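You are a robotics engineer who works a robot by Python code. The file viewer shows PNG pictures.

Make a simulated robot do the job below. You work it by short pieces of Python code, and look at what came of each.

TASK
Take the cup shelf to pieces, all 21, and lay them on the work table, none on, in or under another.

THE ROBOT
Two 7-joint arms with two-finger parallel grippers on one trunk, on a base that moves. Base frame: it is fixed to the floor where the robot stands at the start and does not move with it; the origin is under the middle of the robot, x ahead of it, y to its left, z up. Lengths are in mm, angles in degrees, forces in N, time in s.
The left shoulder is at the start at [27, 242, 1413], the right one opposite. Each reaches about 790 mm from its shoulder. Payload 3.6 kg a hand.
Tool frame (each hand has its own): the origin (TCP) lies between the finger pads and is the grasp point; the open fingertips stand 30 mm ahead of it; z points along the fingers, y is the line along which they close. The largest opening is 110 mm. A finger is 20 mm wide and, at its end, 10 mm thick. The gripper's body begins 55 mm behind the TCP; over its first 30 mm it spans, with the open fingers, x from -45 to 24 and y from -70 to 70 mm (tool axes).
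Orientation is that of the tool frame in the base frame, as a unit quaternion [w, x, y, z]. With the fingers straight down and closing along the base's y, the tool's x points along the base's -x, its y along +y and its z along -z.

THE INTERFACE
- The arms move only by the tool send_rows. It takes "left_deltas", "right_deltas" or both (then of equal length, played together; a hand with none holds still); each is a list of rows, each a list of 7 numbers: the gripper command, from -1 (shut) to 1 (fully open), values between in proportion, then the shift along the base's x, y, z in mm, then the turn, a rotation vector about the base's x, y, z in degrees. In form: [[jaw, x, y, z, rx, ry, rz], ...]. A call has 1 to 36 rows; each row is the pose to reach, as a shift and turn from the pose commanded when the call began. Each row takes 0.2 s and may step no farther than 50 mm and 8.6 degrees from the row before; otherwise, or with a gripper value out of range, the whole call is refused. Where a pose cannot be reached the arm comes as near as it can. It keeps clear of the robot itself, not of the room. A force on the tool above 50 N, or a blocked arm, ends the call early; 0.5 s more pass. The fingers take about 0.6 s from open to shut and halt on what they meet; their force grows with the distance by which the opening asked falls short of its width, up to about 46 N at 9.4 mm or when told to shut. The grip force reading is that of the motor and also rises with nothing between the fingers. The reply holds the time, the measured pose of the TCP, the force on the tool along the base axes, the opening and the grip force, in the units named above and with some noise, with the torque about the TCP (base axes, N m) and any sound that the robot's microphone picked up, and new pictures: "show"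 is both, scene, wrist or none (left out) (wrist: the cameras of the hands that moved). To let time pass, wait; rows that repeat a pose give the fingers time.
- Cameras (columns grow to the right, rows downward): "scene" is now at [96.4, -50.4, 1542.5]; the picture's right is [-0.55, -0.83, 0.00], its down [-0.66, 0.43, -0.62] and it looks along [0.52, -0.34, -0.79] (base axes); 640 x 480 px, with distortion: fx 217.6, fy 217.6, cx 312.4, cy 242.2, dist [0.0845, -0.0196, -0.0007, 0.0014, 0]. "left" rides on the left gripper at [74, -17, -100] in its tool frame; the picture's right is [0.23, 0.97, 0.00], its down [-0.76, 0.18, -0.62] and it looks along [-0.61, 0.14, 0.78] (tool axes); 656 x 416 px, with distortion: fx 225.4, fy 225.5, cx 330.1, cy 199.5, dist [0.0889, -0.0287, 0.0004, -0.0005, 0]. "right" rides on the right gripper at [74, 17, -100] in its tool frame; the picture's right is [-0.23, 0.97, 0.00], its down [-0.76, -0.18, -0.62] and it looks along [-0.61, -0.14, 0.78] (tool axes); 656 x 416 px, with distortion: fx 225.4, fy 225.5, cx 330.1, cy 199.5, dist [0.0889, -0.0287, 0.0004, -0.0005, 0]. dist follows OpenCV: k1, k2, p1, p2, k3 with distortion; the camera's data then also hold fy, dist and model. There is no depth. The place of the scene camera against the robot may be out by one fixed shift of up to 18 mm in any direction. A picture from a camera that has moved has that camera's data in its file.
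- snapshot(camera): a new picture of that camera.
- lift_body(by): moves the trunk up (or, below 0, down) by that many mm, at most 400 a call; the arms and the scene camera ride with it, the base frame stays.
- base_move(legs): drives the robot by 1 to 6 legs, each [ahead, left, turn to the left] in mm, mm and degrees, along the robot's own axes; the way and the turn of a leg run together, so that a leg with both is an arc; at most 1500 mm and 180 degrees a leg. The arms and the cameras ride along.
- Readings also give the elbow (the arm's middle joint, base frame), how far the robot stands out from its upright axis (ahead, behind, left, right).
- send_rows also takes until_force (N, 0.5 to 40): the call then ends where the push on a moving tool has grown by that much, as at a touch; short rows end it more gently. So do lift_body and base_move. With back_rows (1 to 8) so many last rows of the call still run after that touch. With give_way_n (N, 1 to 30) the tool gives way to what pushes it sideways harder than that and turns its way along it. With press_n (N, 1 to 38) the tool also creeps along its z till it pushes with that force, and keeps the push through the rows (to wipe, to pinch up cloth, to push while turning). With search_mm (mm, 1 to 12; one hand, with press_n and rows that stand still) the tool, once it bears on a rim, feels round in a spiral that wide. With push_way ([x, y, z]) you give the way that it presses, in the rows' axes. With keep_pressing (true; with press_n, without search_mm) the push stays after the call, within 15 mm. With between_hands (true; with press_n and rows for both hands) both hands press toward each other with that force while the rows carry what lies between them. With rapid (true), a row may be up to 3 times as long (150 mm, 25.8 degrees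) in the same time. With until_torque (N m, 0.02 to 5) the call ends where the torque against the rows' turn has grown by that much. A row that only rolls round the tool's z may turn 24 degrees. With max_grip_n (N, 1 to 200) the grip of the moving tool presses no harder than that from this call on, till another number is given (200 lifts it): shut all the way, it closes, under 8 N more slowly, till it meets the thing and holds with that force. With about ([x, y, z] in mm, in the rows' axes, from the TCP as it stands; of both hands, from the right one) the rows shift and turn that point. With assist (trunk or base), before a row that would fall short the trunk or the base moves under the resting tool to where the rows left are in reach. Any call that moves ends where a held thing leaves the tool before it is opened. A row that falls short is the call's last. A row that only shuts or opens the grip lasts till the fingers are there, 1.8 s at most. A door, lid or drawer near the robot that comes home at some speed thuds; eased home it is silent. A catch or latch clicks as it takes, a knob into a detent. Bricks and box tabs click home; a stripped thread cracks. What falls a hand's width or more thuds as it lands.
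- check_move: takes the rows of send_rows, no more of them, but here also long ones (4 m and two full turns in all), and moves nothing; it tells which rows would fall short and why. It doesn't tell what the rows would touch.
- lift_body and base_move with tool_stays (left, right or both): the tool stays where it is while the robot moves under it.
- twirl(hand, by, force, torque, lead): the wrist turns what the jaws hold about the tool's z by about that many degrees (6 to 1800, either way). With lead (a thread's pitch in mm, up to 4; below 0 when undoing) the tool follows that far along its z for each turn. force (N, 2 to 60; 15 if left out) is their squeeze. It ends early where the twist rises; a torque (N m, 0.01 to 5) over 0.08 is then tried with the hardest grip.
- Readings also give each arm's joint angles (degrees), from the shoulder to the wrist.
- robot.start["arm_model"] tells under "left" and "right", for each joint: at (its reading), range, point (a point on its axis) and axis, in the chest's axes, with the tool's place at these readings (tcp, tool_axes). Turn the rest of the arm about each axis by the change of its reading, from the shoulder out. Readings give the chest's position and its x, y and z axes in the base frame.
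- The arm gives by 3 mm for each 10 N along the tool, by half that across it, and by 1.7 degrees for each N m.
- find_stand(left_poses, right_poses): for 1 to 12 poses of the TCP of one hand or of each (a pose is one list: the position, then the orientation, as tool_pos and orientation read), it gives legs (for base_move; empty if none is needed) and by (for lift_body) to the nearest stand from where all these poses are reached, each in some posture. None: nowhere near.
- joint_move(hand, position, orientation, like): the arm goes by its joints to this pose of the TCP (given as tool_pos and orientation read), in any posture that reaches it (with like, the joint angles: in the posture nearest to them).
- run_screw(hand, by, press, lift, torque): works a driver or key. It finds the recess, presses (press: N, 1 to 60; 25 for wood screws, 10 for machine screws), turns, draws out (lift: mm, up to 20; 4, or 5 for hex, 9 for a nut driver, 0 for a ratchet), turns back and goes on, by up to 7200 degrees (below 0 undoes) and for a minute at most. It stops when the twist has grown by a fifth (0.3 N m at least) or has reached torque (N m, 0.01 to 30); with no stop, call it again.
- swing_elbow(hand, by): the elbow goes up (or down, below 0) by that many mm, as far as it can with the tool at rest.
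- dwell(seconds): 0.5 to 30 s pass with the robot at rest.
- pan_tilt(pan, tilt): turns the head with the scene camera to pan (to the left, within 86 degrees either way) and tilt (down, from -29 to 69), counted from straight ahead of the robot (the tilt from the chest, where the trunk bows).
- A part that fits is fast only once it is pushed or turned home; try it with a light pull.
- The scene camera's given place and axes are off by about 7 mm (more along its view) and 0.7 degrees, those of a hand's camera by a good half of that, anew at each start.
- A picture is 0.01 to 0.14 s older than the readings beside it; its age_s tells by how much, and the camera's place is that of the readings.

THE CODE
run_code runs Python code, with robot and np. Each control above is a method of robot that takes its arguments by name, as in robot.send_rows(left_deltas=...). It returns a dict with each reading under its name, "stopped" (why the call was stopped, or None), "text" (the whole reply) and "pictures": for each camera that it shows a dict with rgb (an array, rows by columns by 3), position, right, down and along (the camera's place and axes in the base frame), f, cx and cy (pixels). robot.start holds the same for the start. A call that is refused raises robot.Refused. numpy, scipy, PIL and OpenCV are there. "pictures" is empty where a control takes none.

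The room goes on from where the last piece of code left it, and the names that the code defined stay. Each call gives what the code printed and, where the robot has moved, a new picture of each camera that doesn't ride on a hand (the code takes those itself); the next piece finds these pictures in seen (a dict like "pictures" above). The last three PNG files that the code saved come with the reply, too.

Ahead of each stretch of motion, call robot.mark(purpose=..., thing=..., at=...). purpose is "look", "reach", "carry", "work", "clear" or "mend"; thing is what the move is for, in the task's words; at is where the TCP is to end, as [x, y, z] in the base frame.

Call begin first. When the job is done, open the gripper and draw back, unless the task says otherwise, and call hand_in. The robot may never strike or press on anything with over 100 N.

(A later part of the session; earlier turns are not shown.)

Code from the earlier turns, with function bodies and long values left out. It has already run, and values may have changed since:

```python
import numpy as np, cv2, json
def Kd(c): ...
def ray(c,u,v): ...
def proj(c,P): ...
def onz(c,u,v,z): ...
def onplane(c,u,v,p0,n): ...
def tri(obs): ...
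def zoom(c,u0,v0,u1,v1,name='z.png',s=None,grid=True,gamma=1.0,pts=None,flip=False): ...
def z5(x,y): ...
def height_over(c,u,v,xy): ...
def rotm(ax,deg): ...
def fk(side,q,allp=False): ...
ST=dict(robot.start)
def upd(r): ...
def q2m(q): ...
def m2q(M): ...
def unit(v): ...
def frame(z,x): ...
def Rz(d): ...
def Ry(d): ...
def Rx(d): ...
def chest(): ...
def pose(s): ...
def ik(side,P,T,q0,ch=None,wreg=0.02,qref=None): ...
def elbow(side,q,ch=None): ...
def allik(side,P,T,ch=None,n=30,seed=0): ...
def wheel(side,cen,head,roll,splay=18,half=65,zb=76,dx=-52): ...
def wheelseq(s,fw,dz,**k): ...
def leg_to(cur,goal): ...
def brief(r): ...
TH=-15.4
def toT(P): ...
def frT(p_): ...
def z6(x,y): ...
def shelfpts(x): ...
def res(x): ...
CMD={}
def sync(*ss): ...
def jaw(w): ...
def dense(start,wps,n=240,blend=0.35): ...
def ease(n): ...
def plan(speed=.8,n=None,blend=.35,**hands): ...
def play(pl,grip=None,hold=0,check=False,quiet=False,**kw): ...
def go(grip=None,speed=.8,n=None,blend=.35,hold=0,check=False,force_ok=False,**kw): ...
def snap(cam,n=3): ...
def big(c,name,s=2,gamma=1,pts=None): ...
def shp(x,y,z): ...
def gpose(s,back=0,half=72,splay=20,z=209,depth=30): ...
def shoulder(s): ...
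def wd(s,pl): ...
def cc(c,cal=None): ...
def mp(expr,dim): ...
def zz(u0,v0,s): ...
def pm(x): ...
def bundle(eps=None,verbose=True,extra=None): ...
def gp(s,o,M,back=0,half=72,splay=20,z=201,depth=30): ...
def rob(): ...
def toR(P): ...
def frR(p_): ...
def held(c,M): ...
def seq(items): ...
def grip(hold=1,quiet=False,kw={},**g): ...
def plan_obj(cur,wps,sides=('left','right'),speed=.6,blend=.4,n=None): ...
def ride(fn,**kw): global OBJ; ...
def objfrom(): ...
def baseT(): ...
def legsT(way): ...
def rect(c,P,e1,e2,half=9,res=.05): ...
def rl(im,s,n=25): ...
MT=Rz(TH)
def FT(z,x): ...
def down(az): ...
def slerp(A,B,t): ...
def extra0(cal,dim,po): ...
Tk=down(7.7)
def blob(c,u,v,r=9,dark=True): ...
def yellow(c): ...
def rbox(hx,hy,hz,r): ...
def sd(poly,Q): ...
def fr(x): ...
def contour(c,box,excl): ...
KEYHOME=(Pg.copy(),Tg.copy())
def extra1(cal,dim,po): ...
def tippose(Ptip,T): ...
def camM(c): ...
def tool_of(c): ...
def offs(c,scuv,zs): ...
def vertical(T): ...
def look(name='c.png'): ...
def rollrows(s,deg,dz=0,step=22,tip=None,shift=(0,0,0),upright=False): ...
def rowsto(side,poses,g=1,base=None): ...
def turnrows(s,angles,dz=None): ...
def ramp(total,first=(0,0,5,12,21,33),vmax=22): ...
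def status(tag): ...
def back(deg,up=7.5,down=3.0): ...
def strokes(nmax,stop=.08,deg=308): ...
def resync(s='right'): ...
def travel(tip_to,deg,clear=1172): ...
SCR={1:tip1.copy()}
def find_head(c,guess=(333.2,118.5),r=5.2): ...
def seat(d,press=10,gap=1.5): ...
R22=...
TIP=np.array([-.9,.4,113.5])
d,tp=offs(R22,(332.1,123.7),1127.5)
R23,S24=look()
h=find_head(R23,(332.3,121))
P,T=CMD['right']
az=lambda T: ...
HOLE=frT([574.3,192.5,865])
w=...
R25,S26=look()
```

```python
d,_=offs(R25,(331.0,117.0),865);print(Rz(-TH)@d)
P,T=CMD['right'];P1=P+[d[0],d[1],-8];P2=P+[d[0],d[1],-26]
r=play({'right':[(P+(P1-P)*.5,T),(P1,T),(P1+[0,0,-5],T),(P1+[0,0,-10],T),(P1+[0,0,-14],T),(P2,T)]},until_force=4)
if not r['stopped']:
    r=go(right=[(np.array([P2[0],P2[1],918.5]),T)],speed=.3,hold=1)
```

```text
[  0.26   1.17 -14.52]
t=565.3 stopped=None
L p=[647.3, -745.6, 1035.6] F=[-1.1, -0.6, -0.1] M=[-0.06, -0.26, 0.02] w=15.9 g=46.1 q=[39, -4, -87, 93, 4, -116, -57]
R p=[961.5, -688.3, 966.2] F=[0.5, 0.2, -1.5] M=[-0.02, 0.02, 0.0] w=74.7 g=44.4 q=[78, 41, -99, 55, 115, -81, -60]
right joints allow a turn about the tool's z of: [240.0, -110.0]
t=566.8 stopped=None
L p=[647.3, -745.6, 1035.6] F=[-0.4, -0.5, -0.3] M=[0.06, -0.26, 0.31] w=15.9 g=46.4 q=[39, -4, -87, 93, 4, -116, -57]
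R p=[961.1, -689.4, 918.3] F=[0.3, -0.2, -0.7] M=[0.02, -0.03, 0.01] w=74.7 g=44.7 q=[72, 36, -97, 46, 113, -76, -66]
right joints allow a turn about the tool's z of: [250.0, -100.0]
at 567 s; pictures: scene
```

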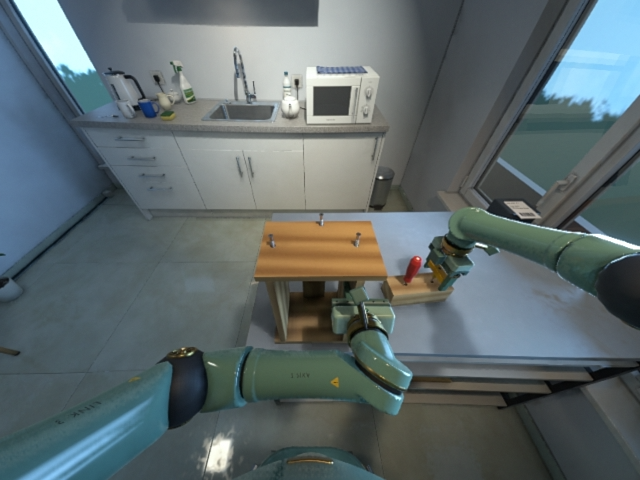

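```python
def tilt(h_az,al,cam_up):
    """hand pointing towards table azimuth h_az, al degrees off the vertical; closing line level"""
    h=np.array([np.cos(np.radians(h_az)),np.sin(np.radians(h_az)),0]);k=np.array([0,0,1.]);a=np.radians(al)
    z=np.sin(a)*h-np.cos(a)*k;x=np.cos(a)*h+np.sin(a)*k
    return FT(z,x if cam_up else -x)
ZTOP=1127.5
def pickpose(ab,h_az=180,al=55,d=6.,clear=3.5,zs=None,back=0,up=0):
    T=tilt(h_az,al,True);h=MT@np.array([np.cos(np.radians(h_az)),np.sin(np.radians(h_az)),0]);a=np.radians(al)
    fw=10*np.cos(a)+30*np.sin(a);low=10*np.sin(a)+30*np.cos(a)
    return frT([ab[0],ab[1],(ZTOP if zs is None else zs)+clear+low+up])-h*(fw-d+back),T
robot.mark(purpose='clear',thing='hex key',at=list(CMD['right'][0]+[0,0,60]))
r=grip(right=jaw(94),quiet=True)
P,T=CMD['right'];S_1=[286.5,103.5]
w=[(P+[0,0,95],T),(frT([530,130,1110]),down(-60)),(frT([430,105,1185]),tilt(215,35,True)),pickpose(S_1,back=40,up=12)]
print(go(right=w,check=True))
robot.mark(purpose='reach',thing='first screw of the upper side',at=list(pickpose(S_1)[0]))
pl=plan(right=w,speed=.9,blend=.3);n=len(pl['right']);print(n)
r=play(pl,grip={'right':list(np.interp(np.arange(n),[0,6,n*.6],[jaw(94),jaw(94),jaw(30)]))},hold=1)
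R26=snap('right');big(cc(R26),'b.png',gamma=.8,pts=[frT([*S_1,z]) for z in(1127.5,1158)]+[frT([214.3,171.8,z]) for z in(1127.5,1158)]+[frT([108.6,102.2,z]) for z in(1127.5,1158)])
```

```text
every row is in reach
35
t=574.8 stopped=None
L p=[647.3, -745.6, 1035.5] F=[0.4, -0.6, -1.8] M=[0.38, -0.46, -0.04] w=15.9 g=45.6 q=[39, -4, -87, 93, 4, -116, -57]
R p=[722.2, -718.2, 1168.9] F=[-0.7, -0.8, -0.7] M=[0.0, -0.01, -0.01] w=30.1 g=0.1 q=[88, 57, -93, 100, 152, -61, 129]
right joints allow a turn about the tool's z of: [50.0, -360.0]
at 575 s; pictures: scene, b.png
```

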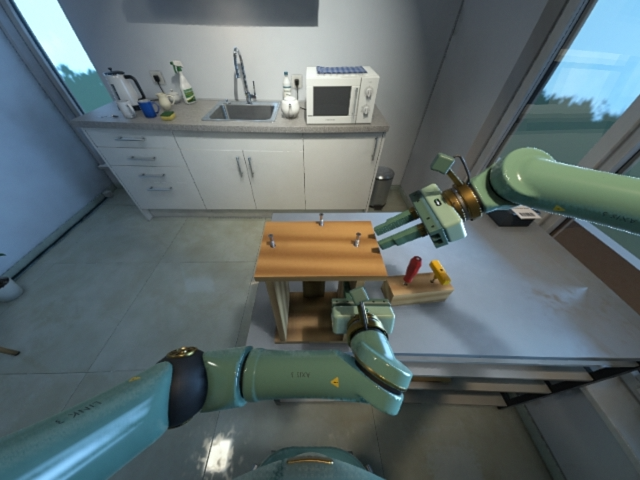

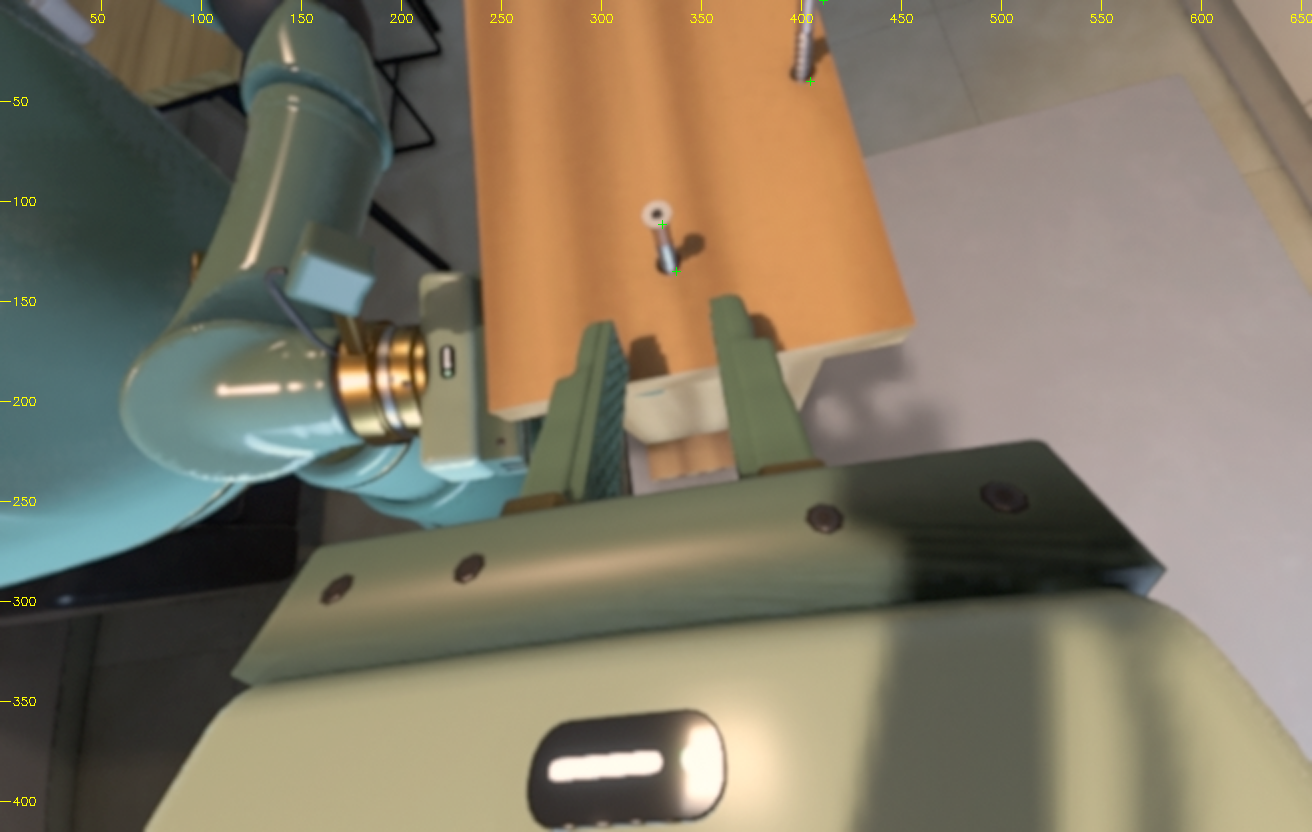

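```python
zoom(cc(R26),300,85,370,155,'a.png',gamma=.8)
print('cmd',toT(CMD['right'][0]),'read',toT(pose('right')[0]),'cam',toT(tool_of(R26)[0]))
for z in(1125,1127.5,1130):
    A=toT(onz(cc(R26),244,206,z));B=toT(onz(cc(R26),456.5,160.5,z));print(z,A,B,np.linalg.norm(A-B),toT(onz(cc(R26),333.2,131.5,z)),toT(onz(cc(R26),327.5,106.3,z+30.5)))
```

```text
cmd [ 350.81  103.5  1168.4 ] read [ 351.08  100.64 1168.9 ] cam [ 351.33  100.22 1169.53]
1125 [ 330.78   17.69 1125.  ] [ 327.09  184.31 1125.  ] 166.65493083449854 [ 280.61  100.23 1125.  ] [ 279.67  101.59 1155.5 ]
1127.5 [ 331.64   19.14 1127.5 ] [ 328.    183.26 1127.5 ] 164.15993956566484 [ 282.22  100.44 1127.5 ] [ 281.65  101.82 1158.  ]
1130 [ 332.49   20.59 1130.  ] [ 328.91  182.22 1130.  ] 161.66494829683114 [ 283.83  100.66 1130.  ] [ 283.64  102.06 1160.5 ]
at 575 s; pictures: a.png
```

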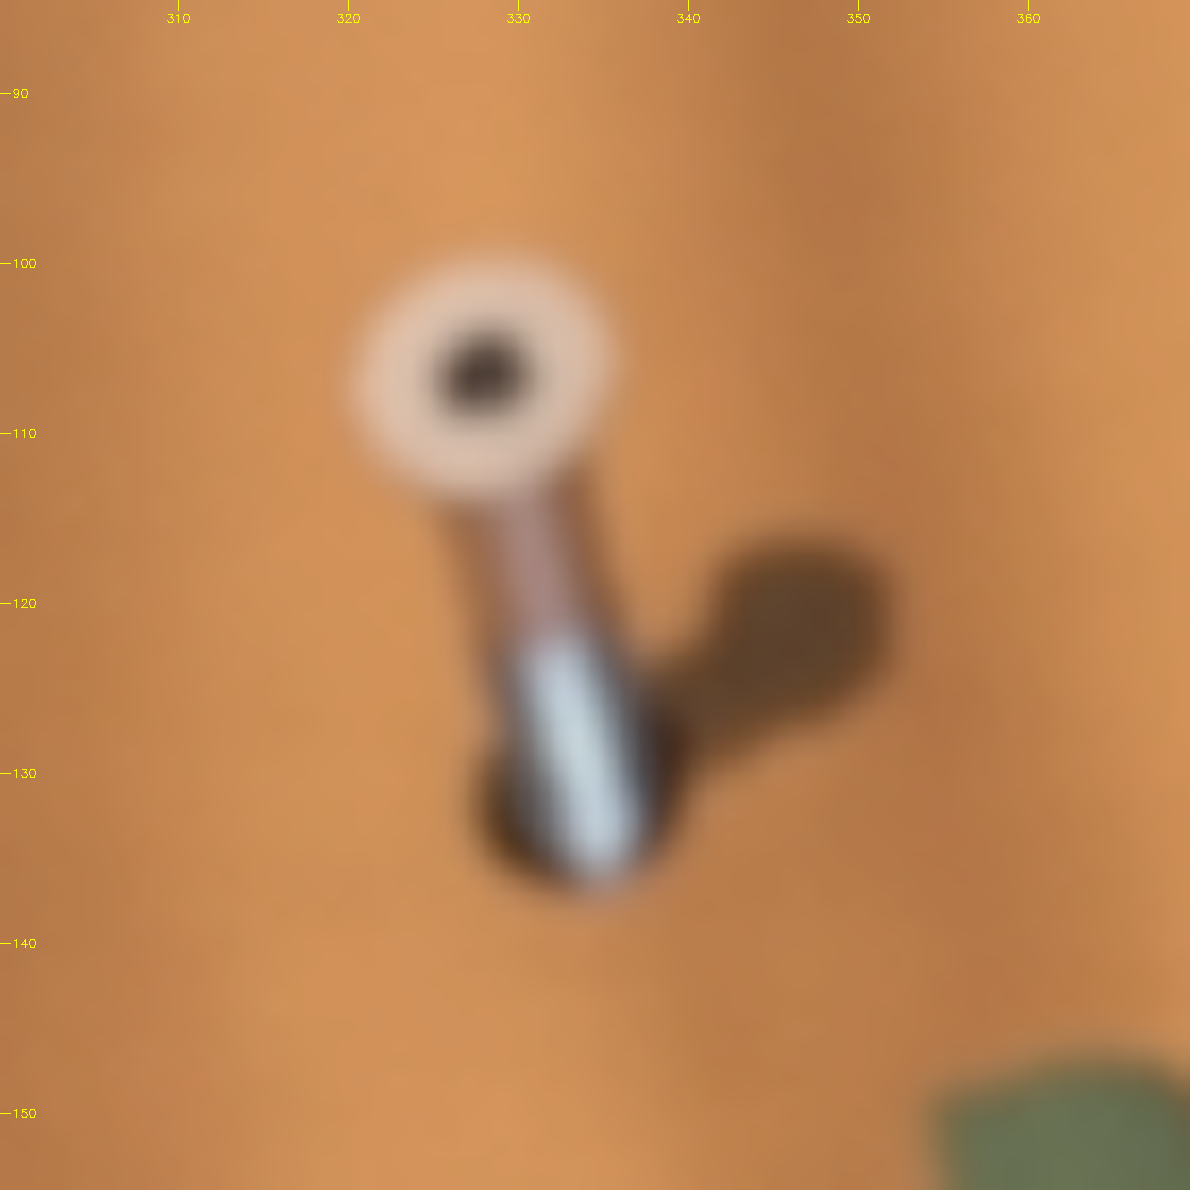

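```python
r=go(right=[pickpose([283,103.5],zs=1129.5,back=14,up=1),pickpose([283,103.5],zs=1129.5)],grip={'right':jaw(22)},speed=.35,hold=2)
R27=snap('right');zoom(cc(R27),285,115,385,215,'a.png',gamma=.8)
print('cmd',toT(CMD['right'][0]),'read',toT(pose('right')[0]),'cam',toT(tool_of(R27)[0]))
```

```text
t=576.3 stopped=None
L p=[647.4, -745.6, 1035.5] F=[0.5, 0.4, -2.3] M=[0.29, -0.42, 0.07] w=15.9 g=46.0 q=[39, -4, -87, 93, 4, -117, -57]
R p=[678.5, -704.8, 1158.4] F=[-0.1, -0.3, -0.6] M=[-0.01, -0.01, 0.0] w=22.0 g=0.1 q=[88, 52, -94, 101, 147, -54, 132]
right joints allow a turn about the tool's z of: [50.0, -360.0]
cmd [ 307.31  103.5  1158.4 ] read [ 305.39  101.96 1158.4 ] cam [ 306.12  101.29 1160.14]
at 576 s; pictures: scene, a.png
```

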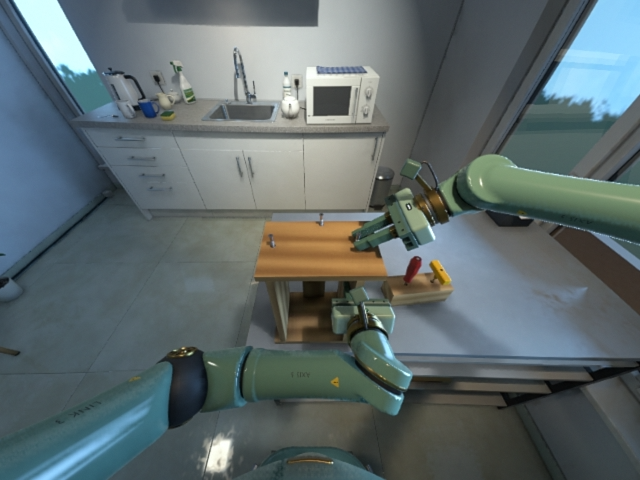

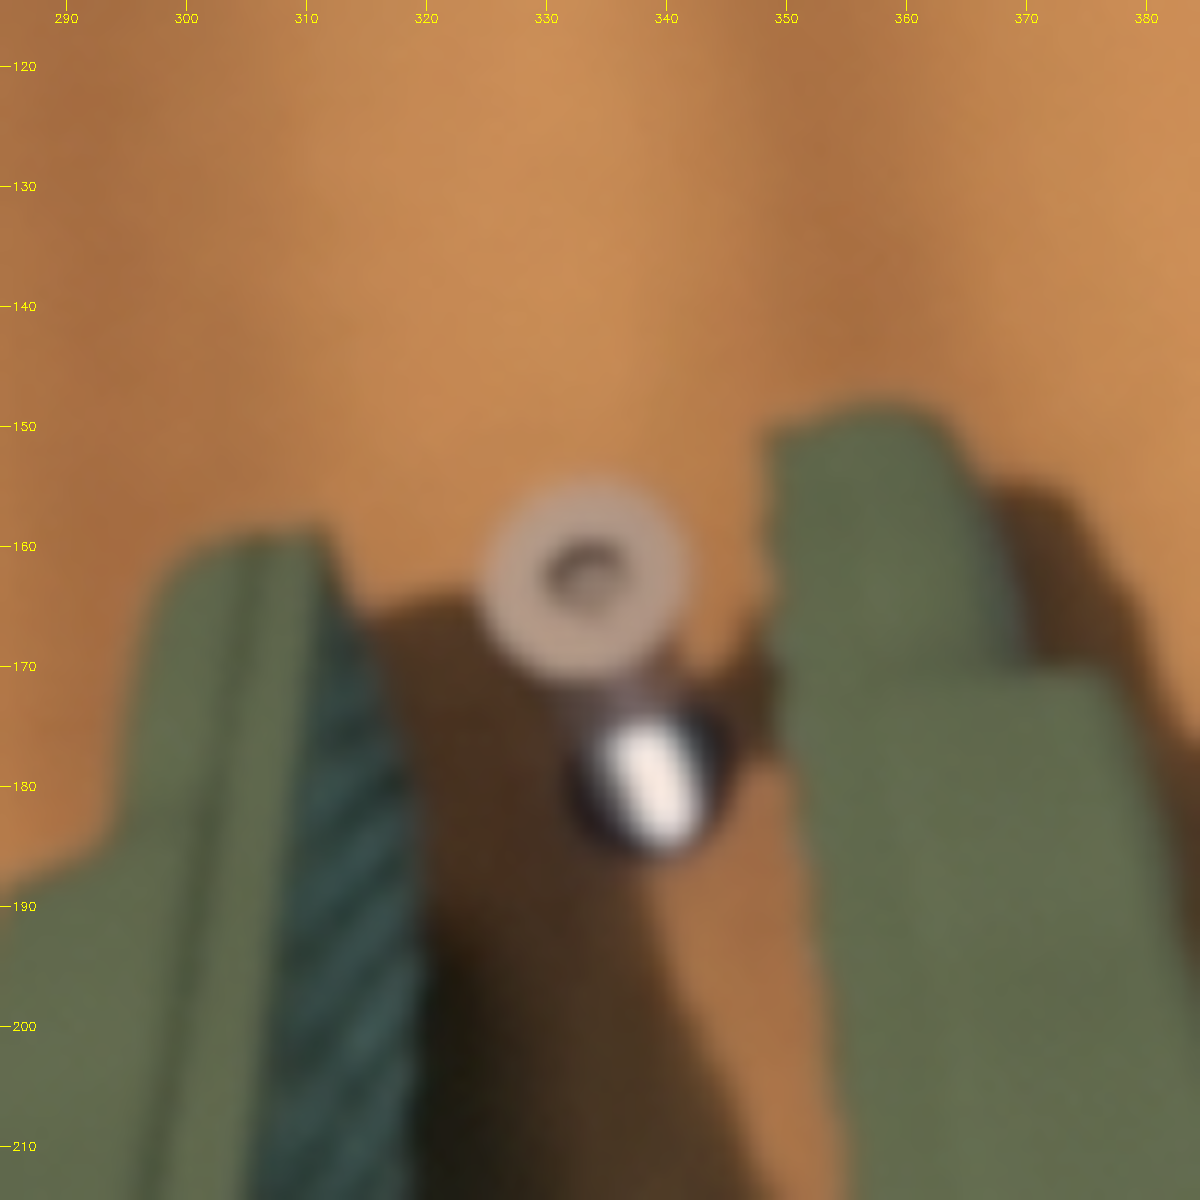

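```python
g=zz(285,115,12);g0=zz(300,85,17)
H,e=tri([(cc(R26),*g0(485,375)),(cc(R27),*g(585,580))]);Fo,e2=tri([(cc(R26),*g0(582,785)),(cc(R27),*g(652,775))])
P,T=tool_of(R27);print(toT(H),e,toT(Fo),e2)
print('corners',[toT(P+T@np.array([x,0,30])) for x in(9.7,-9.7)])
```

```text
[ 286.14  102.59 1163.29] [0.1, 0.1] [ 284.8   101.38 1132.47] [0.0, 0.0]
corners [array([ 276.03,  101.3 , 1150.7 ]), array([ 287.25,  101.25, 1134.87])]
at 576 s; pictures: none, as the robot has not moved
```

```python
P,T=CMD['right'];P=P+MT@np.array([3,.7,1])
r=play({'right':[(P,T)]*2},grip={'right':[jaw(20),jaw(16)]},quiet=True)
r=grip(right=-1,kw=dict(max_grip_n=25))
robot.mark(purpose='carry',thing='first screw of the upper side',at=list(frT([610,50,830])))
r=play({'right':[(P+[0,0,z],T) for z in(2,6,11,16,21,26,31)]},until_force=8)
R28=snap('right');Sx=snap('scene');zoom(cc(R28),285,115,385,215,'a.png',gamma=.8);zoom(cc(Sx),330,195,410,265,'b.png',gamma=.8)
```

```text
t=577.8 stopped=None
L p=[647.4, -745.6, 1035.6] F=[-1.4, -0.7, -0.3] M=[-0.08, -0.24, 0.04] w=15.9 g=46.6 q=[39, -4, -87, 93, 4, -117, -57]
R p=[682.1, -704.8, 1160.2] F=[0.0, 2.3, 0.5] M=[0.04, -0.02, -0.06] w=5.9 g=34.6 q=[88, 52, -94, 101, 147, -55, 132]
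right joints allow a turn about the tool's z of: [50.0, -360.0]
t=579.6 stopped=None
L p=[647.3, -745.6, 1035.6] F=[1.0, -0.2, -1.0] M=[-0.07, -0.22, 0.11] w=15.9 g=46.2 q=[39, -4, -87, 93, 4, -117, -57]
R p=[681.8, -706.1, 1191.5] F=[0.9, 0.0, -0.3] M=[0.01, -0.02, -0.01] w=6.0 g=23.9 q=[91, 53, -93, 102, 148, -57, 136]
right joints allow a turn about the tool's z of: [50.0, -360.0]
at 580 s; pictures: scene, a.png, b.png
```

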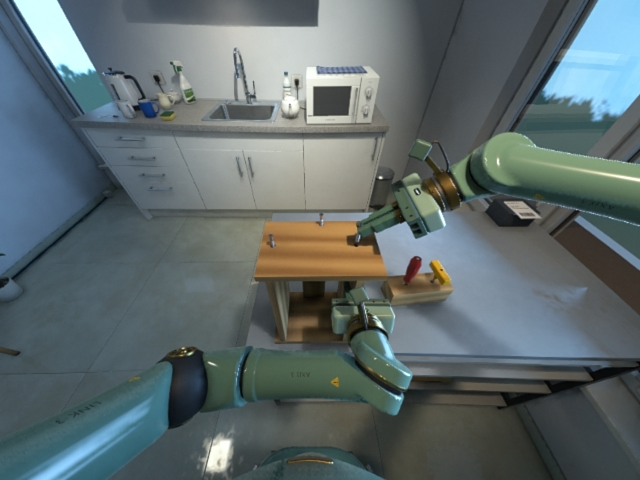

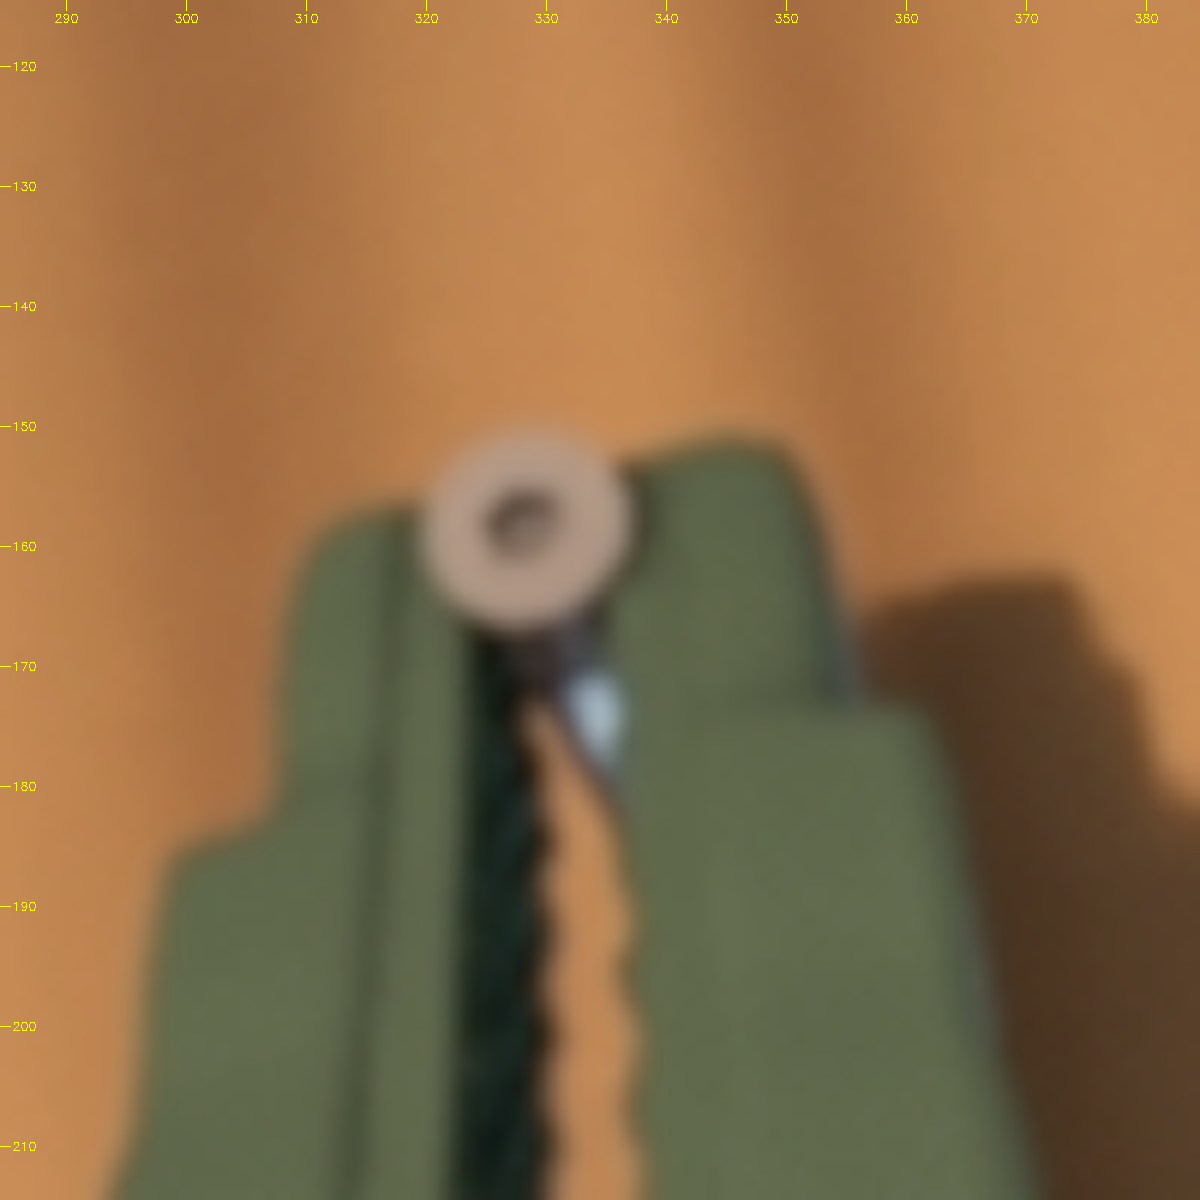

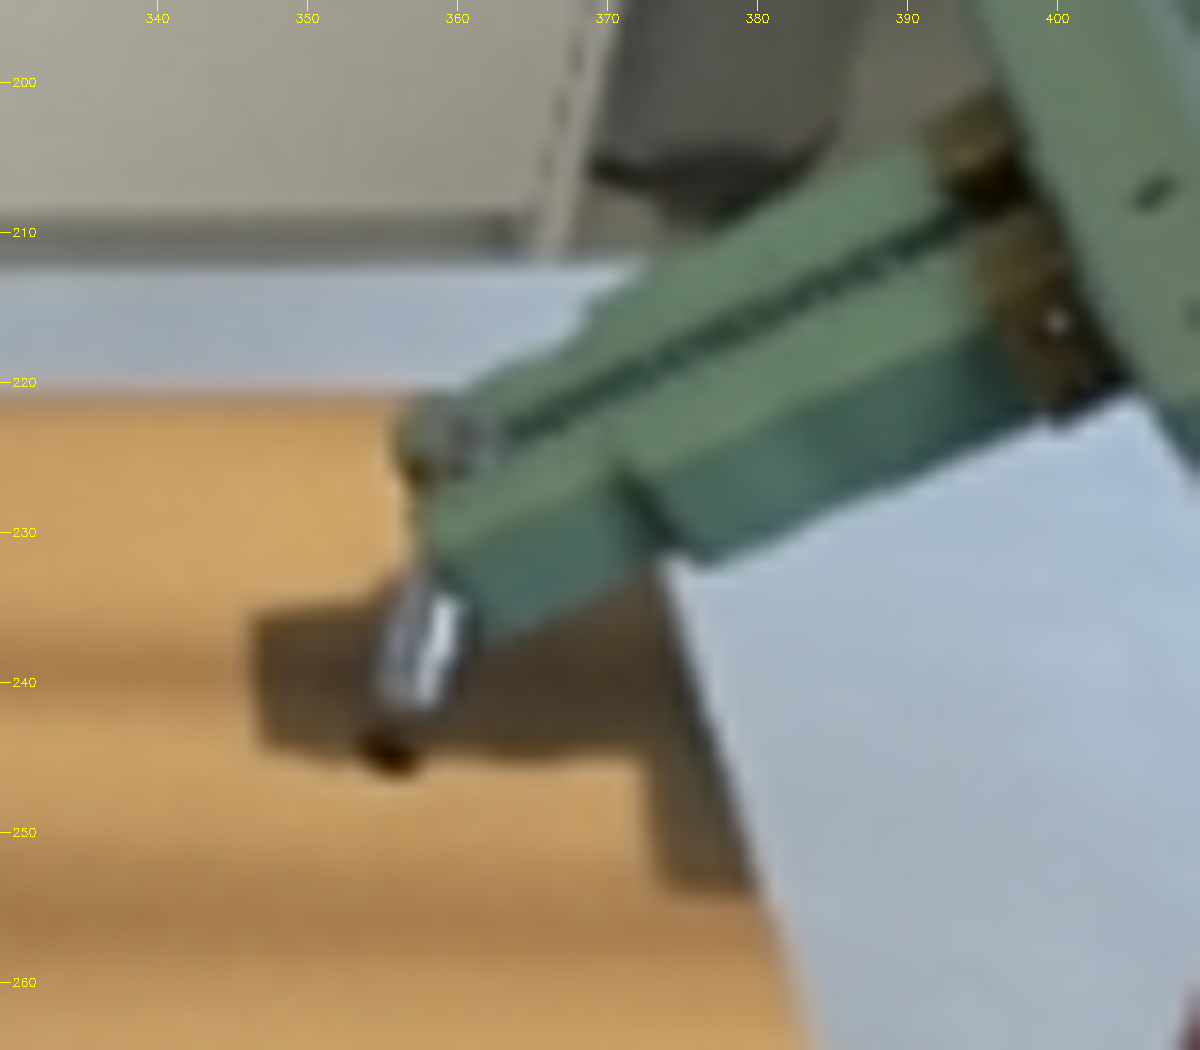

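```python
def laypose(a,b,z,h_az=90,be=31,cam_up=False):
    """(a,b,z): where the lowest corner of the fingers is to be"""
    T=tilt(h_az,be,cam_up);cs=[T@np.array([x,0,30.]) for x in(9.7,-9.7)];c=min(cs,key=lambda v:v[2])
    return frT([a,b,z])-c,T
P,T=CMD['right'];Pl,Tl=laypose(610,72,812)
w=[(frT([420,85,1190]),slerp(T,Tl,.25)),(frT([570,55,980]),slerp(T,Tl,.8)),(Pl+[0,0,30],Tl),(Pl,Tl)]
r=go(right=w,speed=.9,quiet=True)
def descend(s,dist,f=2.5,step=2.5):
    P,T=CMD[s];n=int(np.ceil(dist/step));return play({s:[(P-[0,0,dist*(i+1)/n],T) for i in range(n)]},until_force=f)
r=descend('right',18,step=2)
P,T=pose('right');print('corner',toT(P+T@np.array([9.7,0,30])))
R29=snap('right');zoom(cc(R29),270,70,400,215,'a.png',gamma=.8)
```

```text
t=586.1 stopped=stopped in row 8 (right hand): the force on the tool changed by as much as was asked; the commanded pose now lies on the row's line, as far along as the tool got
L p=[647.4, -745.6, 1035.6] F=[-0.4, 2.2, -0.5] M=[-0.77, -0.09, -0.27] w=15.9 g=45.8 q=[39, -4, -87, 93, 4, -117, -57]
R p=[961.8, -823.6, 831.3] F=[0.7, -0.9, 1.9] M=[-0.04, -0.04, 0.0] w=5.9 g=23.2 q=[50, 63, -99, 87, 26, -28, 84]
right joints allow a turn about the tool's z of: [200.0, -310.0]
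stopped in row 8 (right hand): the force on the tool changed by as much as was asked; the commanded pose now lies on the row's line, as far along as the tool got
corner [610.03  69.85 800.6 ]
at 586 s; pictures: scene, a.png
```

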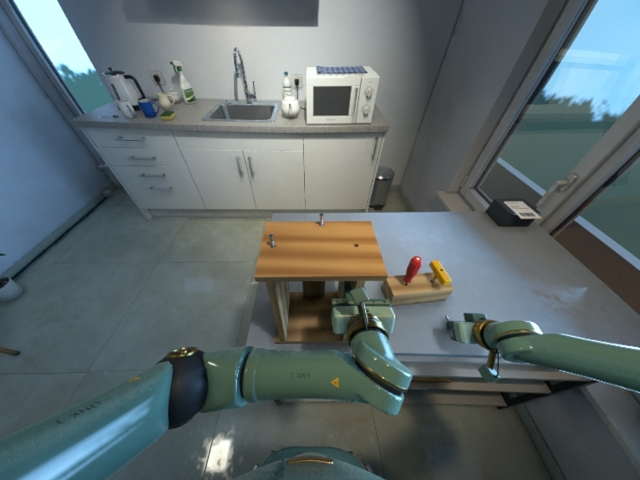

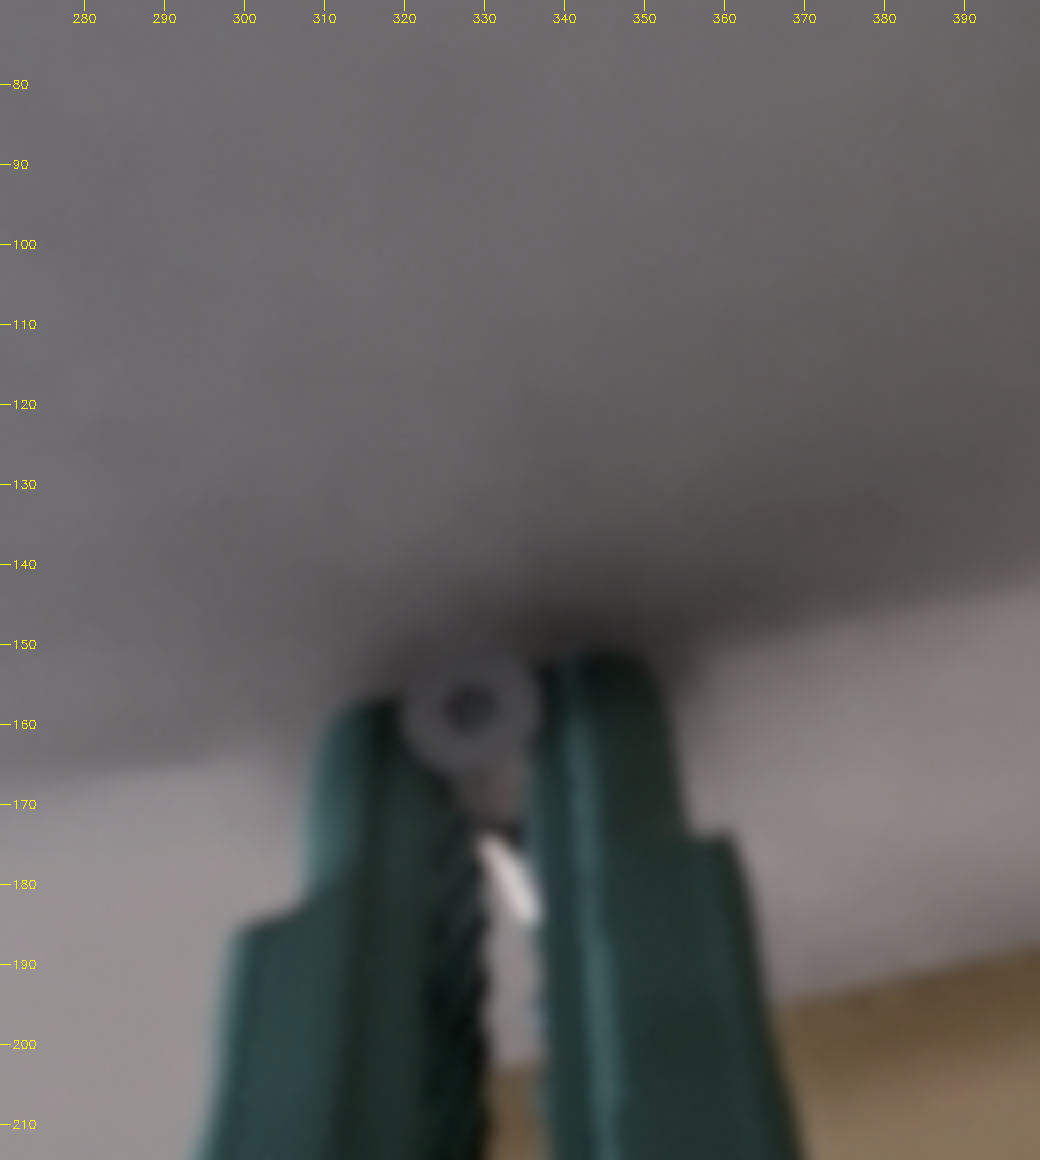

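```python
robot.mark(purpose='clear',thing='first screw of the upper side',at=list(CMD['right'][0]+[0,0,40]))
def release_up(s,w=18,up=30,quiet=True):
    P,T=CMD[s]
    return play({s:[(P+[0,0,z],T) for z in(0,.6,.6,.6,up*.2,up*.6,up)]},grip={s:[jaw(w*.6),jaw(w)]},quiet=quiet)
r=release_up('right')
R30=snap('right');zoom(cc(R30),270,50,400,195,'a.png',gamma=.7)
```

```text
at 588 s; pictures: scene, a.png
```

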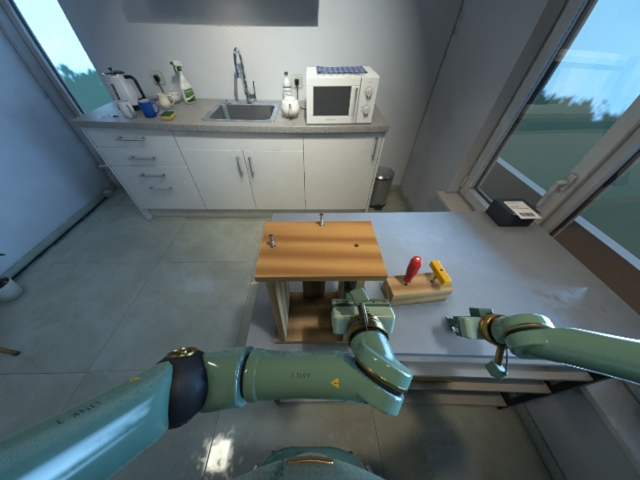

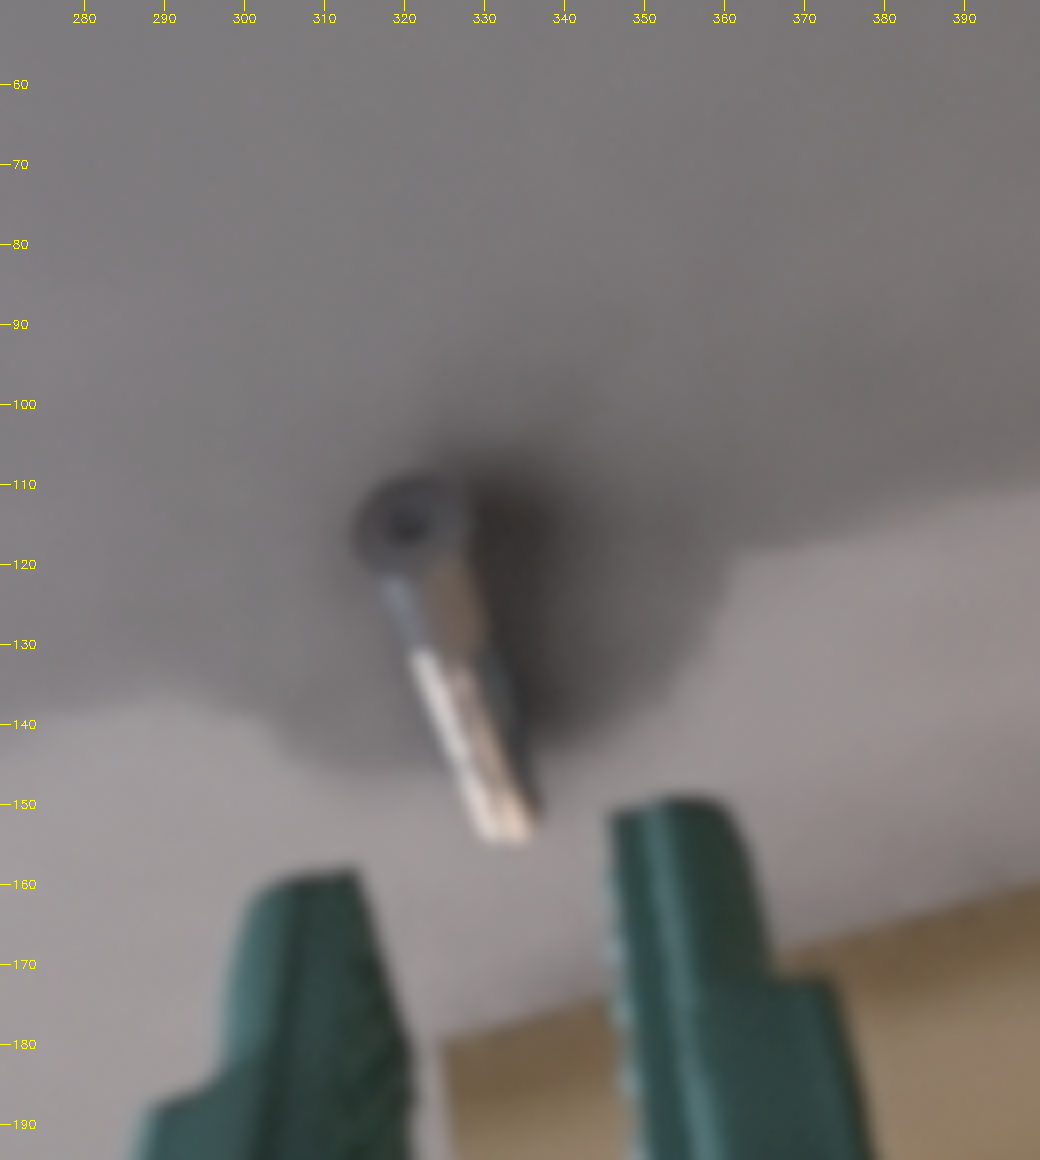

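```python
P,T=tool_of(R28);HEADREF=T.T@(onz(cc(R28),328.3,157.8,1163.3+P[2]-(tool_of(R27)[0][2]+1))-P);print(HEADREF)
def to_screw(ab,zs=1130.5,via=None):
    P,T=CMD['right'];Pp,Tp=pickpose(ab,zs=zs,back=20,up=2);a=toT(P)
    w=[(frT([a[0]-10,55,990]),slerp(T,Tp,.2)),(frT([440,85,1185]),slerp(T,Tp,.75)),(Pp+MT@np.array([45,0,10]),Tp),(Pp,Tp)]
    return go(right=w,grip={'right':jaw(24)},speed=.9,hold=2,quiet=True)
def see_head(name='a.png'):
    c=snap('right');zoom(cc(c),290,100,370,180,name,gamma=.8);print('cmd',toT(CMD['right'][0]),'cam',toT(tool_of(c)[0]));return c
robot.mark(purpose='reach',thing='rail screw of the upper side',at=list(pickpose([214,172.5])[0]))
r=to_screw([214,172.5]);Rh=see_head()
```

```text
[15.75 -1.37 18.61]
cmd [ 258.31  172.5  1161.4 ] cam [ 256.13  172.82 1161.47]
at 593 s; pictures: scene, a.png
```

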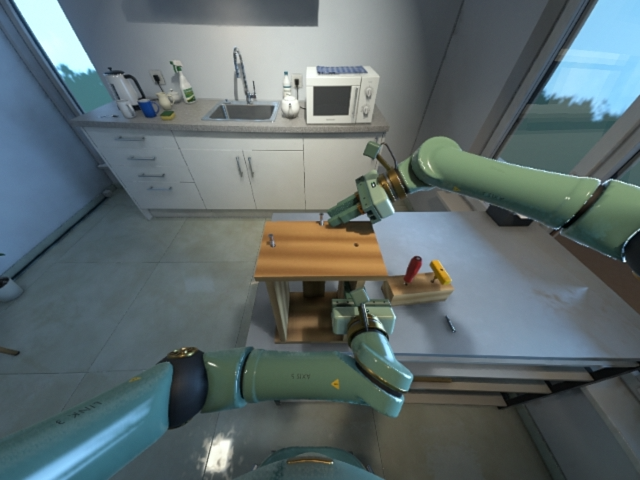

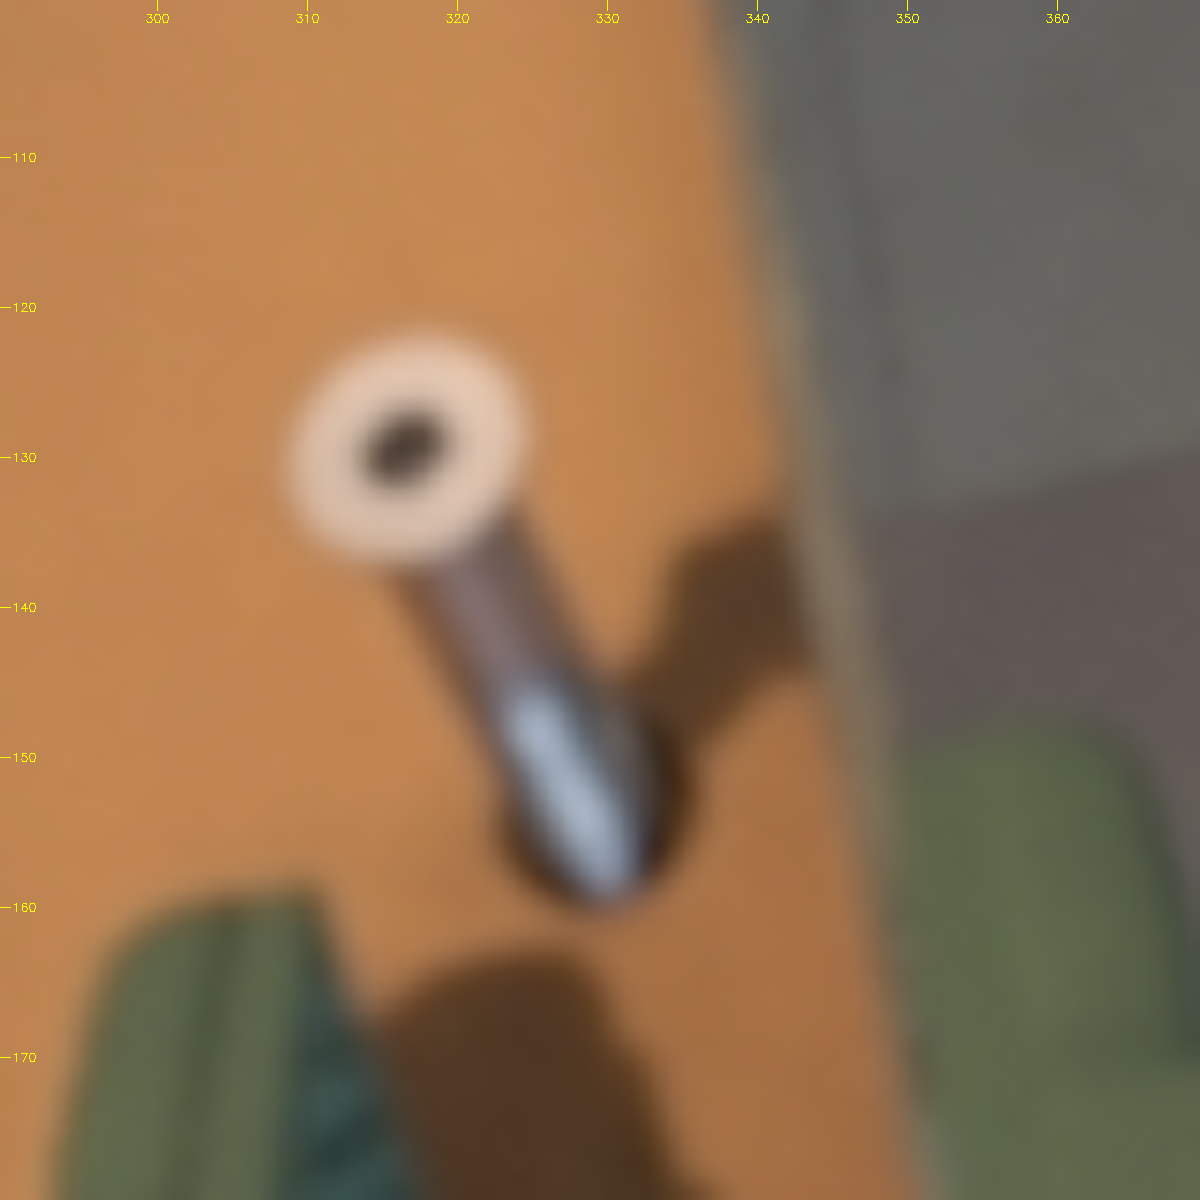

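```python
gh=zz(290,100,15)
def shift_for(c,head,foot,zs=1132.):
    k=cc(c);H=onz(k,*head,zs+30.8);Fo=onz(k,*foot,zs);P,T=tool_of(c);mid=.55*H+.45*Fo
    print('head',toT(H),'foot',toT(Fo))
    h=unit([T[0,2],T[1,2],0]);corner=P+T@np.array([9.7,0,30]);low=P+T@np.array([-9.7,0,30])
    d=mid+h*6.2-(corner+T[:,1]*-1.0);d[2]=zs+3.4-low[2];return d
def take_screw(d,thing,spot):
    P,T=CMD['right'];P=P+d
    r=go(right=[(P,T)],speed=.3,grip={'right':jaw(18)},hold=1,quiet=True)
    r=grip(right=-1,kw=dict(max_grip_n=25),quiet=True);print('width',ST['right_gripper_width'],ST['right_force'])
    if not 4<ST['right_gripper_width']<8.5: return False
    robot.mark(purpose='carry',thing=thing,at=list(laypose(*spot,801)[0]))
    r=play({'right':[(P+[0,0,z],T) for z in(2,6,11,16,21,26,31)]},until_force=8,quiet=True);print(r['stopped'],ST['right_force'],ST['right_gripper_width'])
    c=snap('right',2);zoom(cc(c),285,115,385,215,'b.png',gamma=.8,s=6)
    return not r['stopped']
def lay_screw(spot,thing):
    P,T=CMD['right'];Pl,Tl=laypose(*spot,807);a=toT(P)
    w=[(frT([max(a[0]+40,300),(a[1]+85)/2,1205]),slerp(T,Tl,.1)),(frT([430,85,1185]),slerp(T,Tl,.3)),(frT([max(spot[0]-30,520),55,980]),slerp(T,Tl,.8)),(Pl+[0,0,30],Tl),(Pl,Tl)]
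    r=go(right=w,speed=.9,quiet=True)
    r=descend('right',10,step=2);print('corner',toT(pose('right')[0]+pose('right')[1]@np.array([9.7,0,30])),'width',ST['right_gripper_width'])
    if not r['stopped']: return False
    robot.mark(purpose='clear',thing=thing,at=list(CMD['right'][0]+[0,0,30]))
    release_up('right');c=snap('right',2);zoom(cc(c),220,40,440,200,'c.png',gamma=.7,s=4);return True
d=shift_for(Rh,gh(405,449),gh(594,810));print(Rz(-TH)@d)
if take_screw(d,'rail screw of the upper side',(578,72)): lay_screw((578,72),'rail screw of the upper side')
```

```text
head [ 210.84  166.48 1162.8 ] foot [ 212.28  168.33 1132.  ]
[-20.7   -4.49  -0.93]
width 5.8 [-0.4, 1.5, 1.5]
None [-0.9, 0.2, 0.0] 5.8
t=603.1 stopped=stopped in row 5 (right hand): the force on the tool changed by as much as was asked; the commanded pose now lies on the row's line, as far along as the tool got
L p=[646.8, -747.6, 1035.4] F=[-2.1, 2.4, -1.6] M=[-0.79, -0.03, -0.23] w=15.9 g=45.7 q=[39, -4, -87, 93, 3, -117, -57]
R p=[931.8, -813.0, 831.4] F=[0.1, -0.2, -0.8] M=[-0.01, -0.01, 0.01] w=5.8 g=23.6 q=[46, 61, -93, 90, 28, -35, 84]
right joints allow a turn about the tool's z of: [190.0, -300.0]
stopped in row 5 (right hand): the force on the tool changed by as much as was asked; the commanded pose now lies on the row's line, as far along as the tool got
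corner [578.26  71.97 800.67] width 5.8
at 606 s; pictures: scene, b.png, c.png
```

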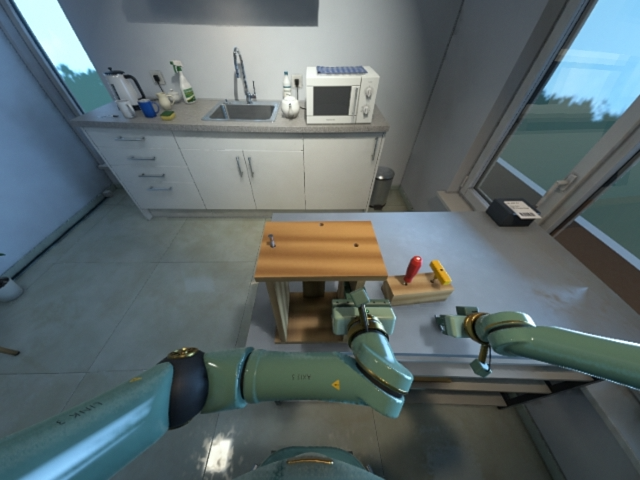

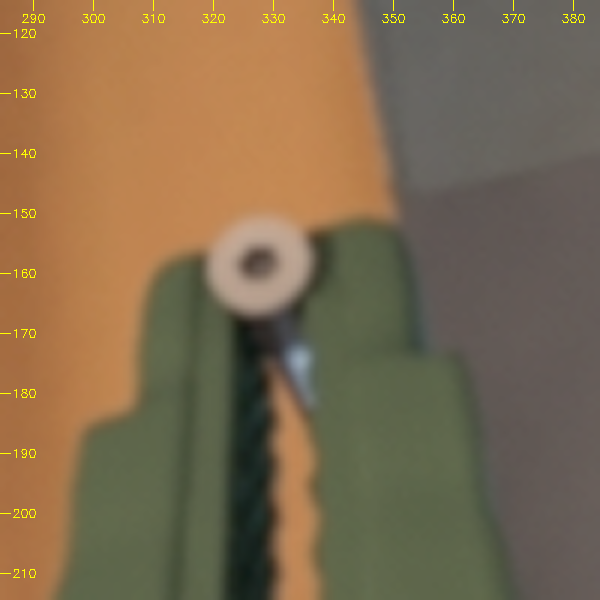

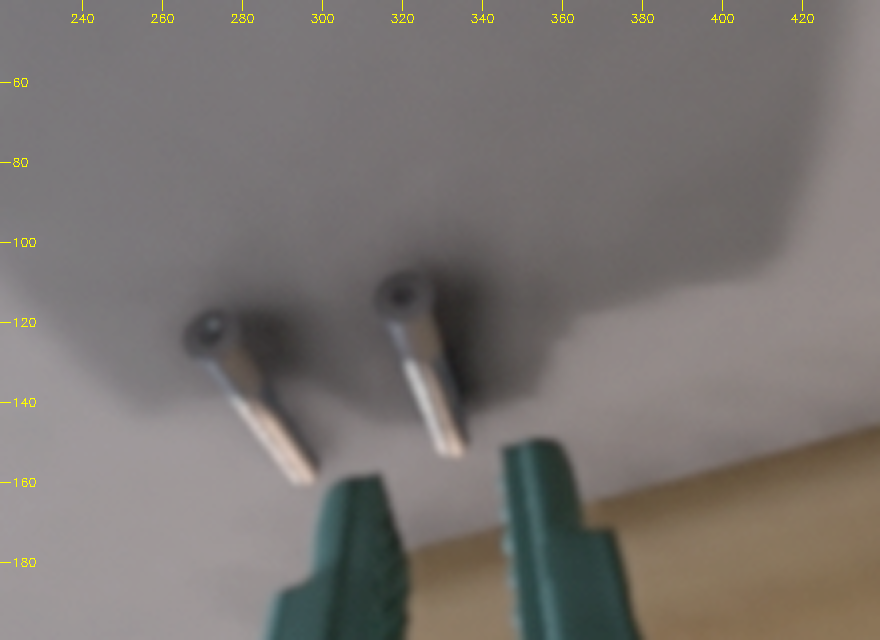

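```python
robot.mark(purpose='reach',thing='third screw of the upper side',at=list(pickpose([107,100])[0]))
r=to_screw([107,100]);Rh=see_head()
```

```text
cmd [ 151.31  100.   1161.4 ] cam [ 148.25   98.82 1162.77]
at 611 s; pictures: scene, a.png
```

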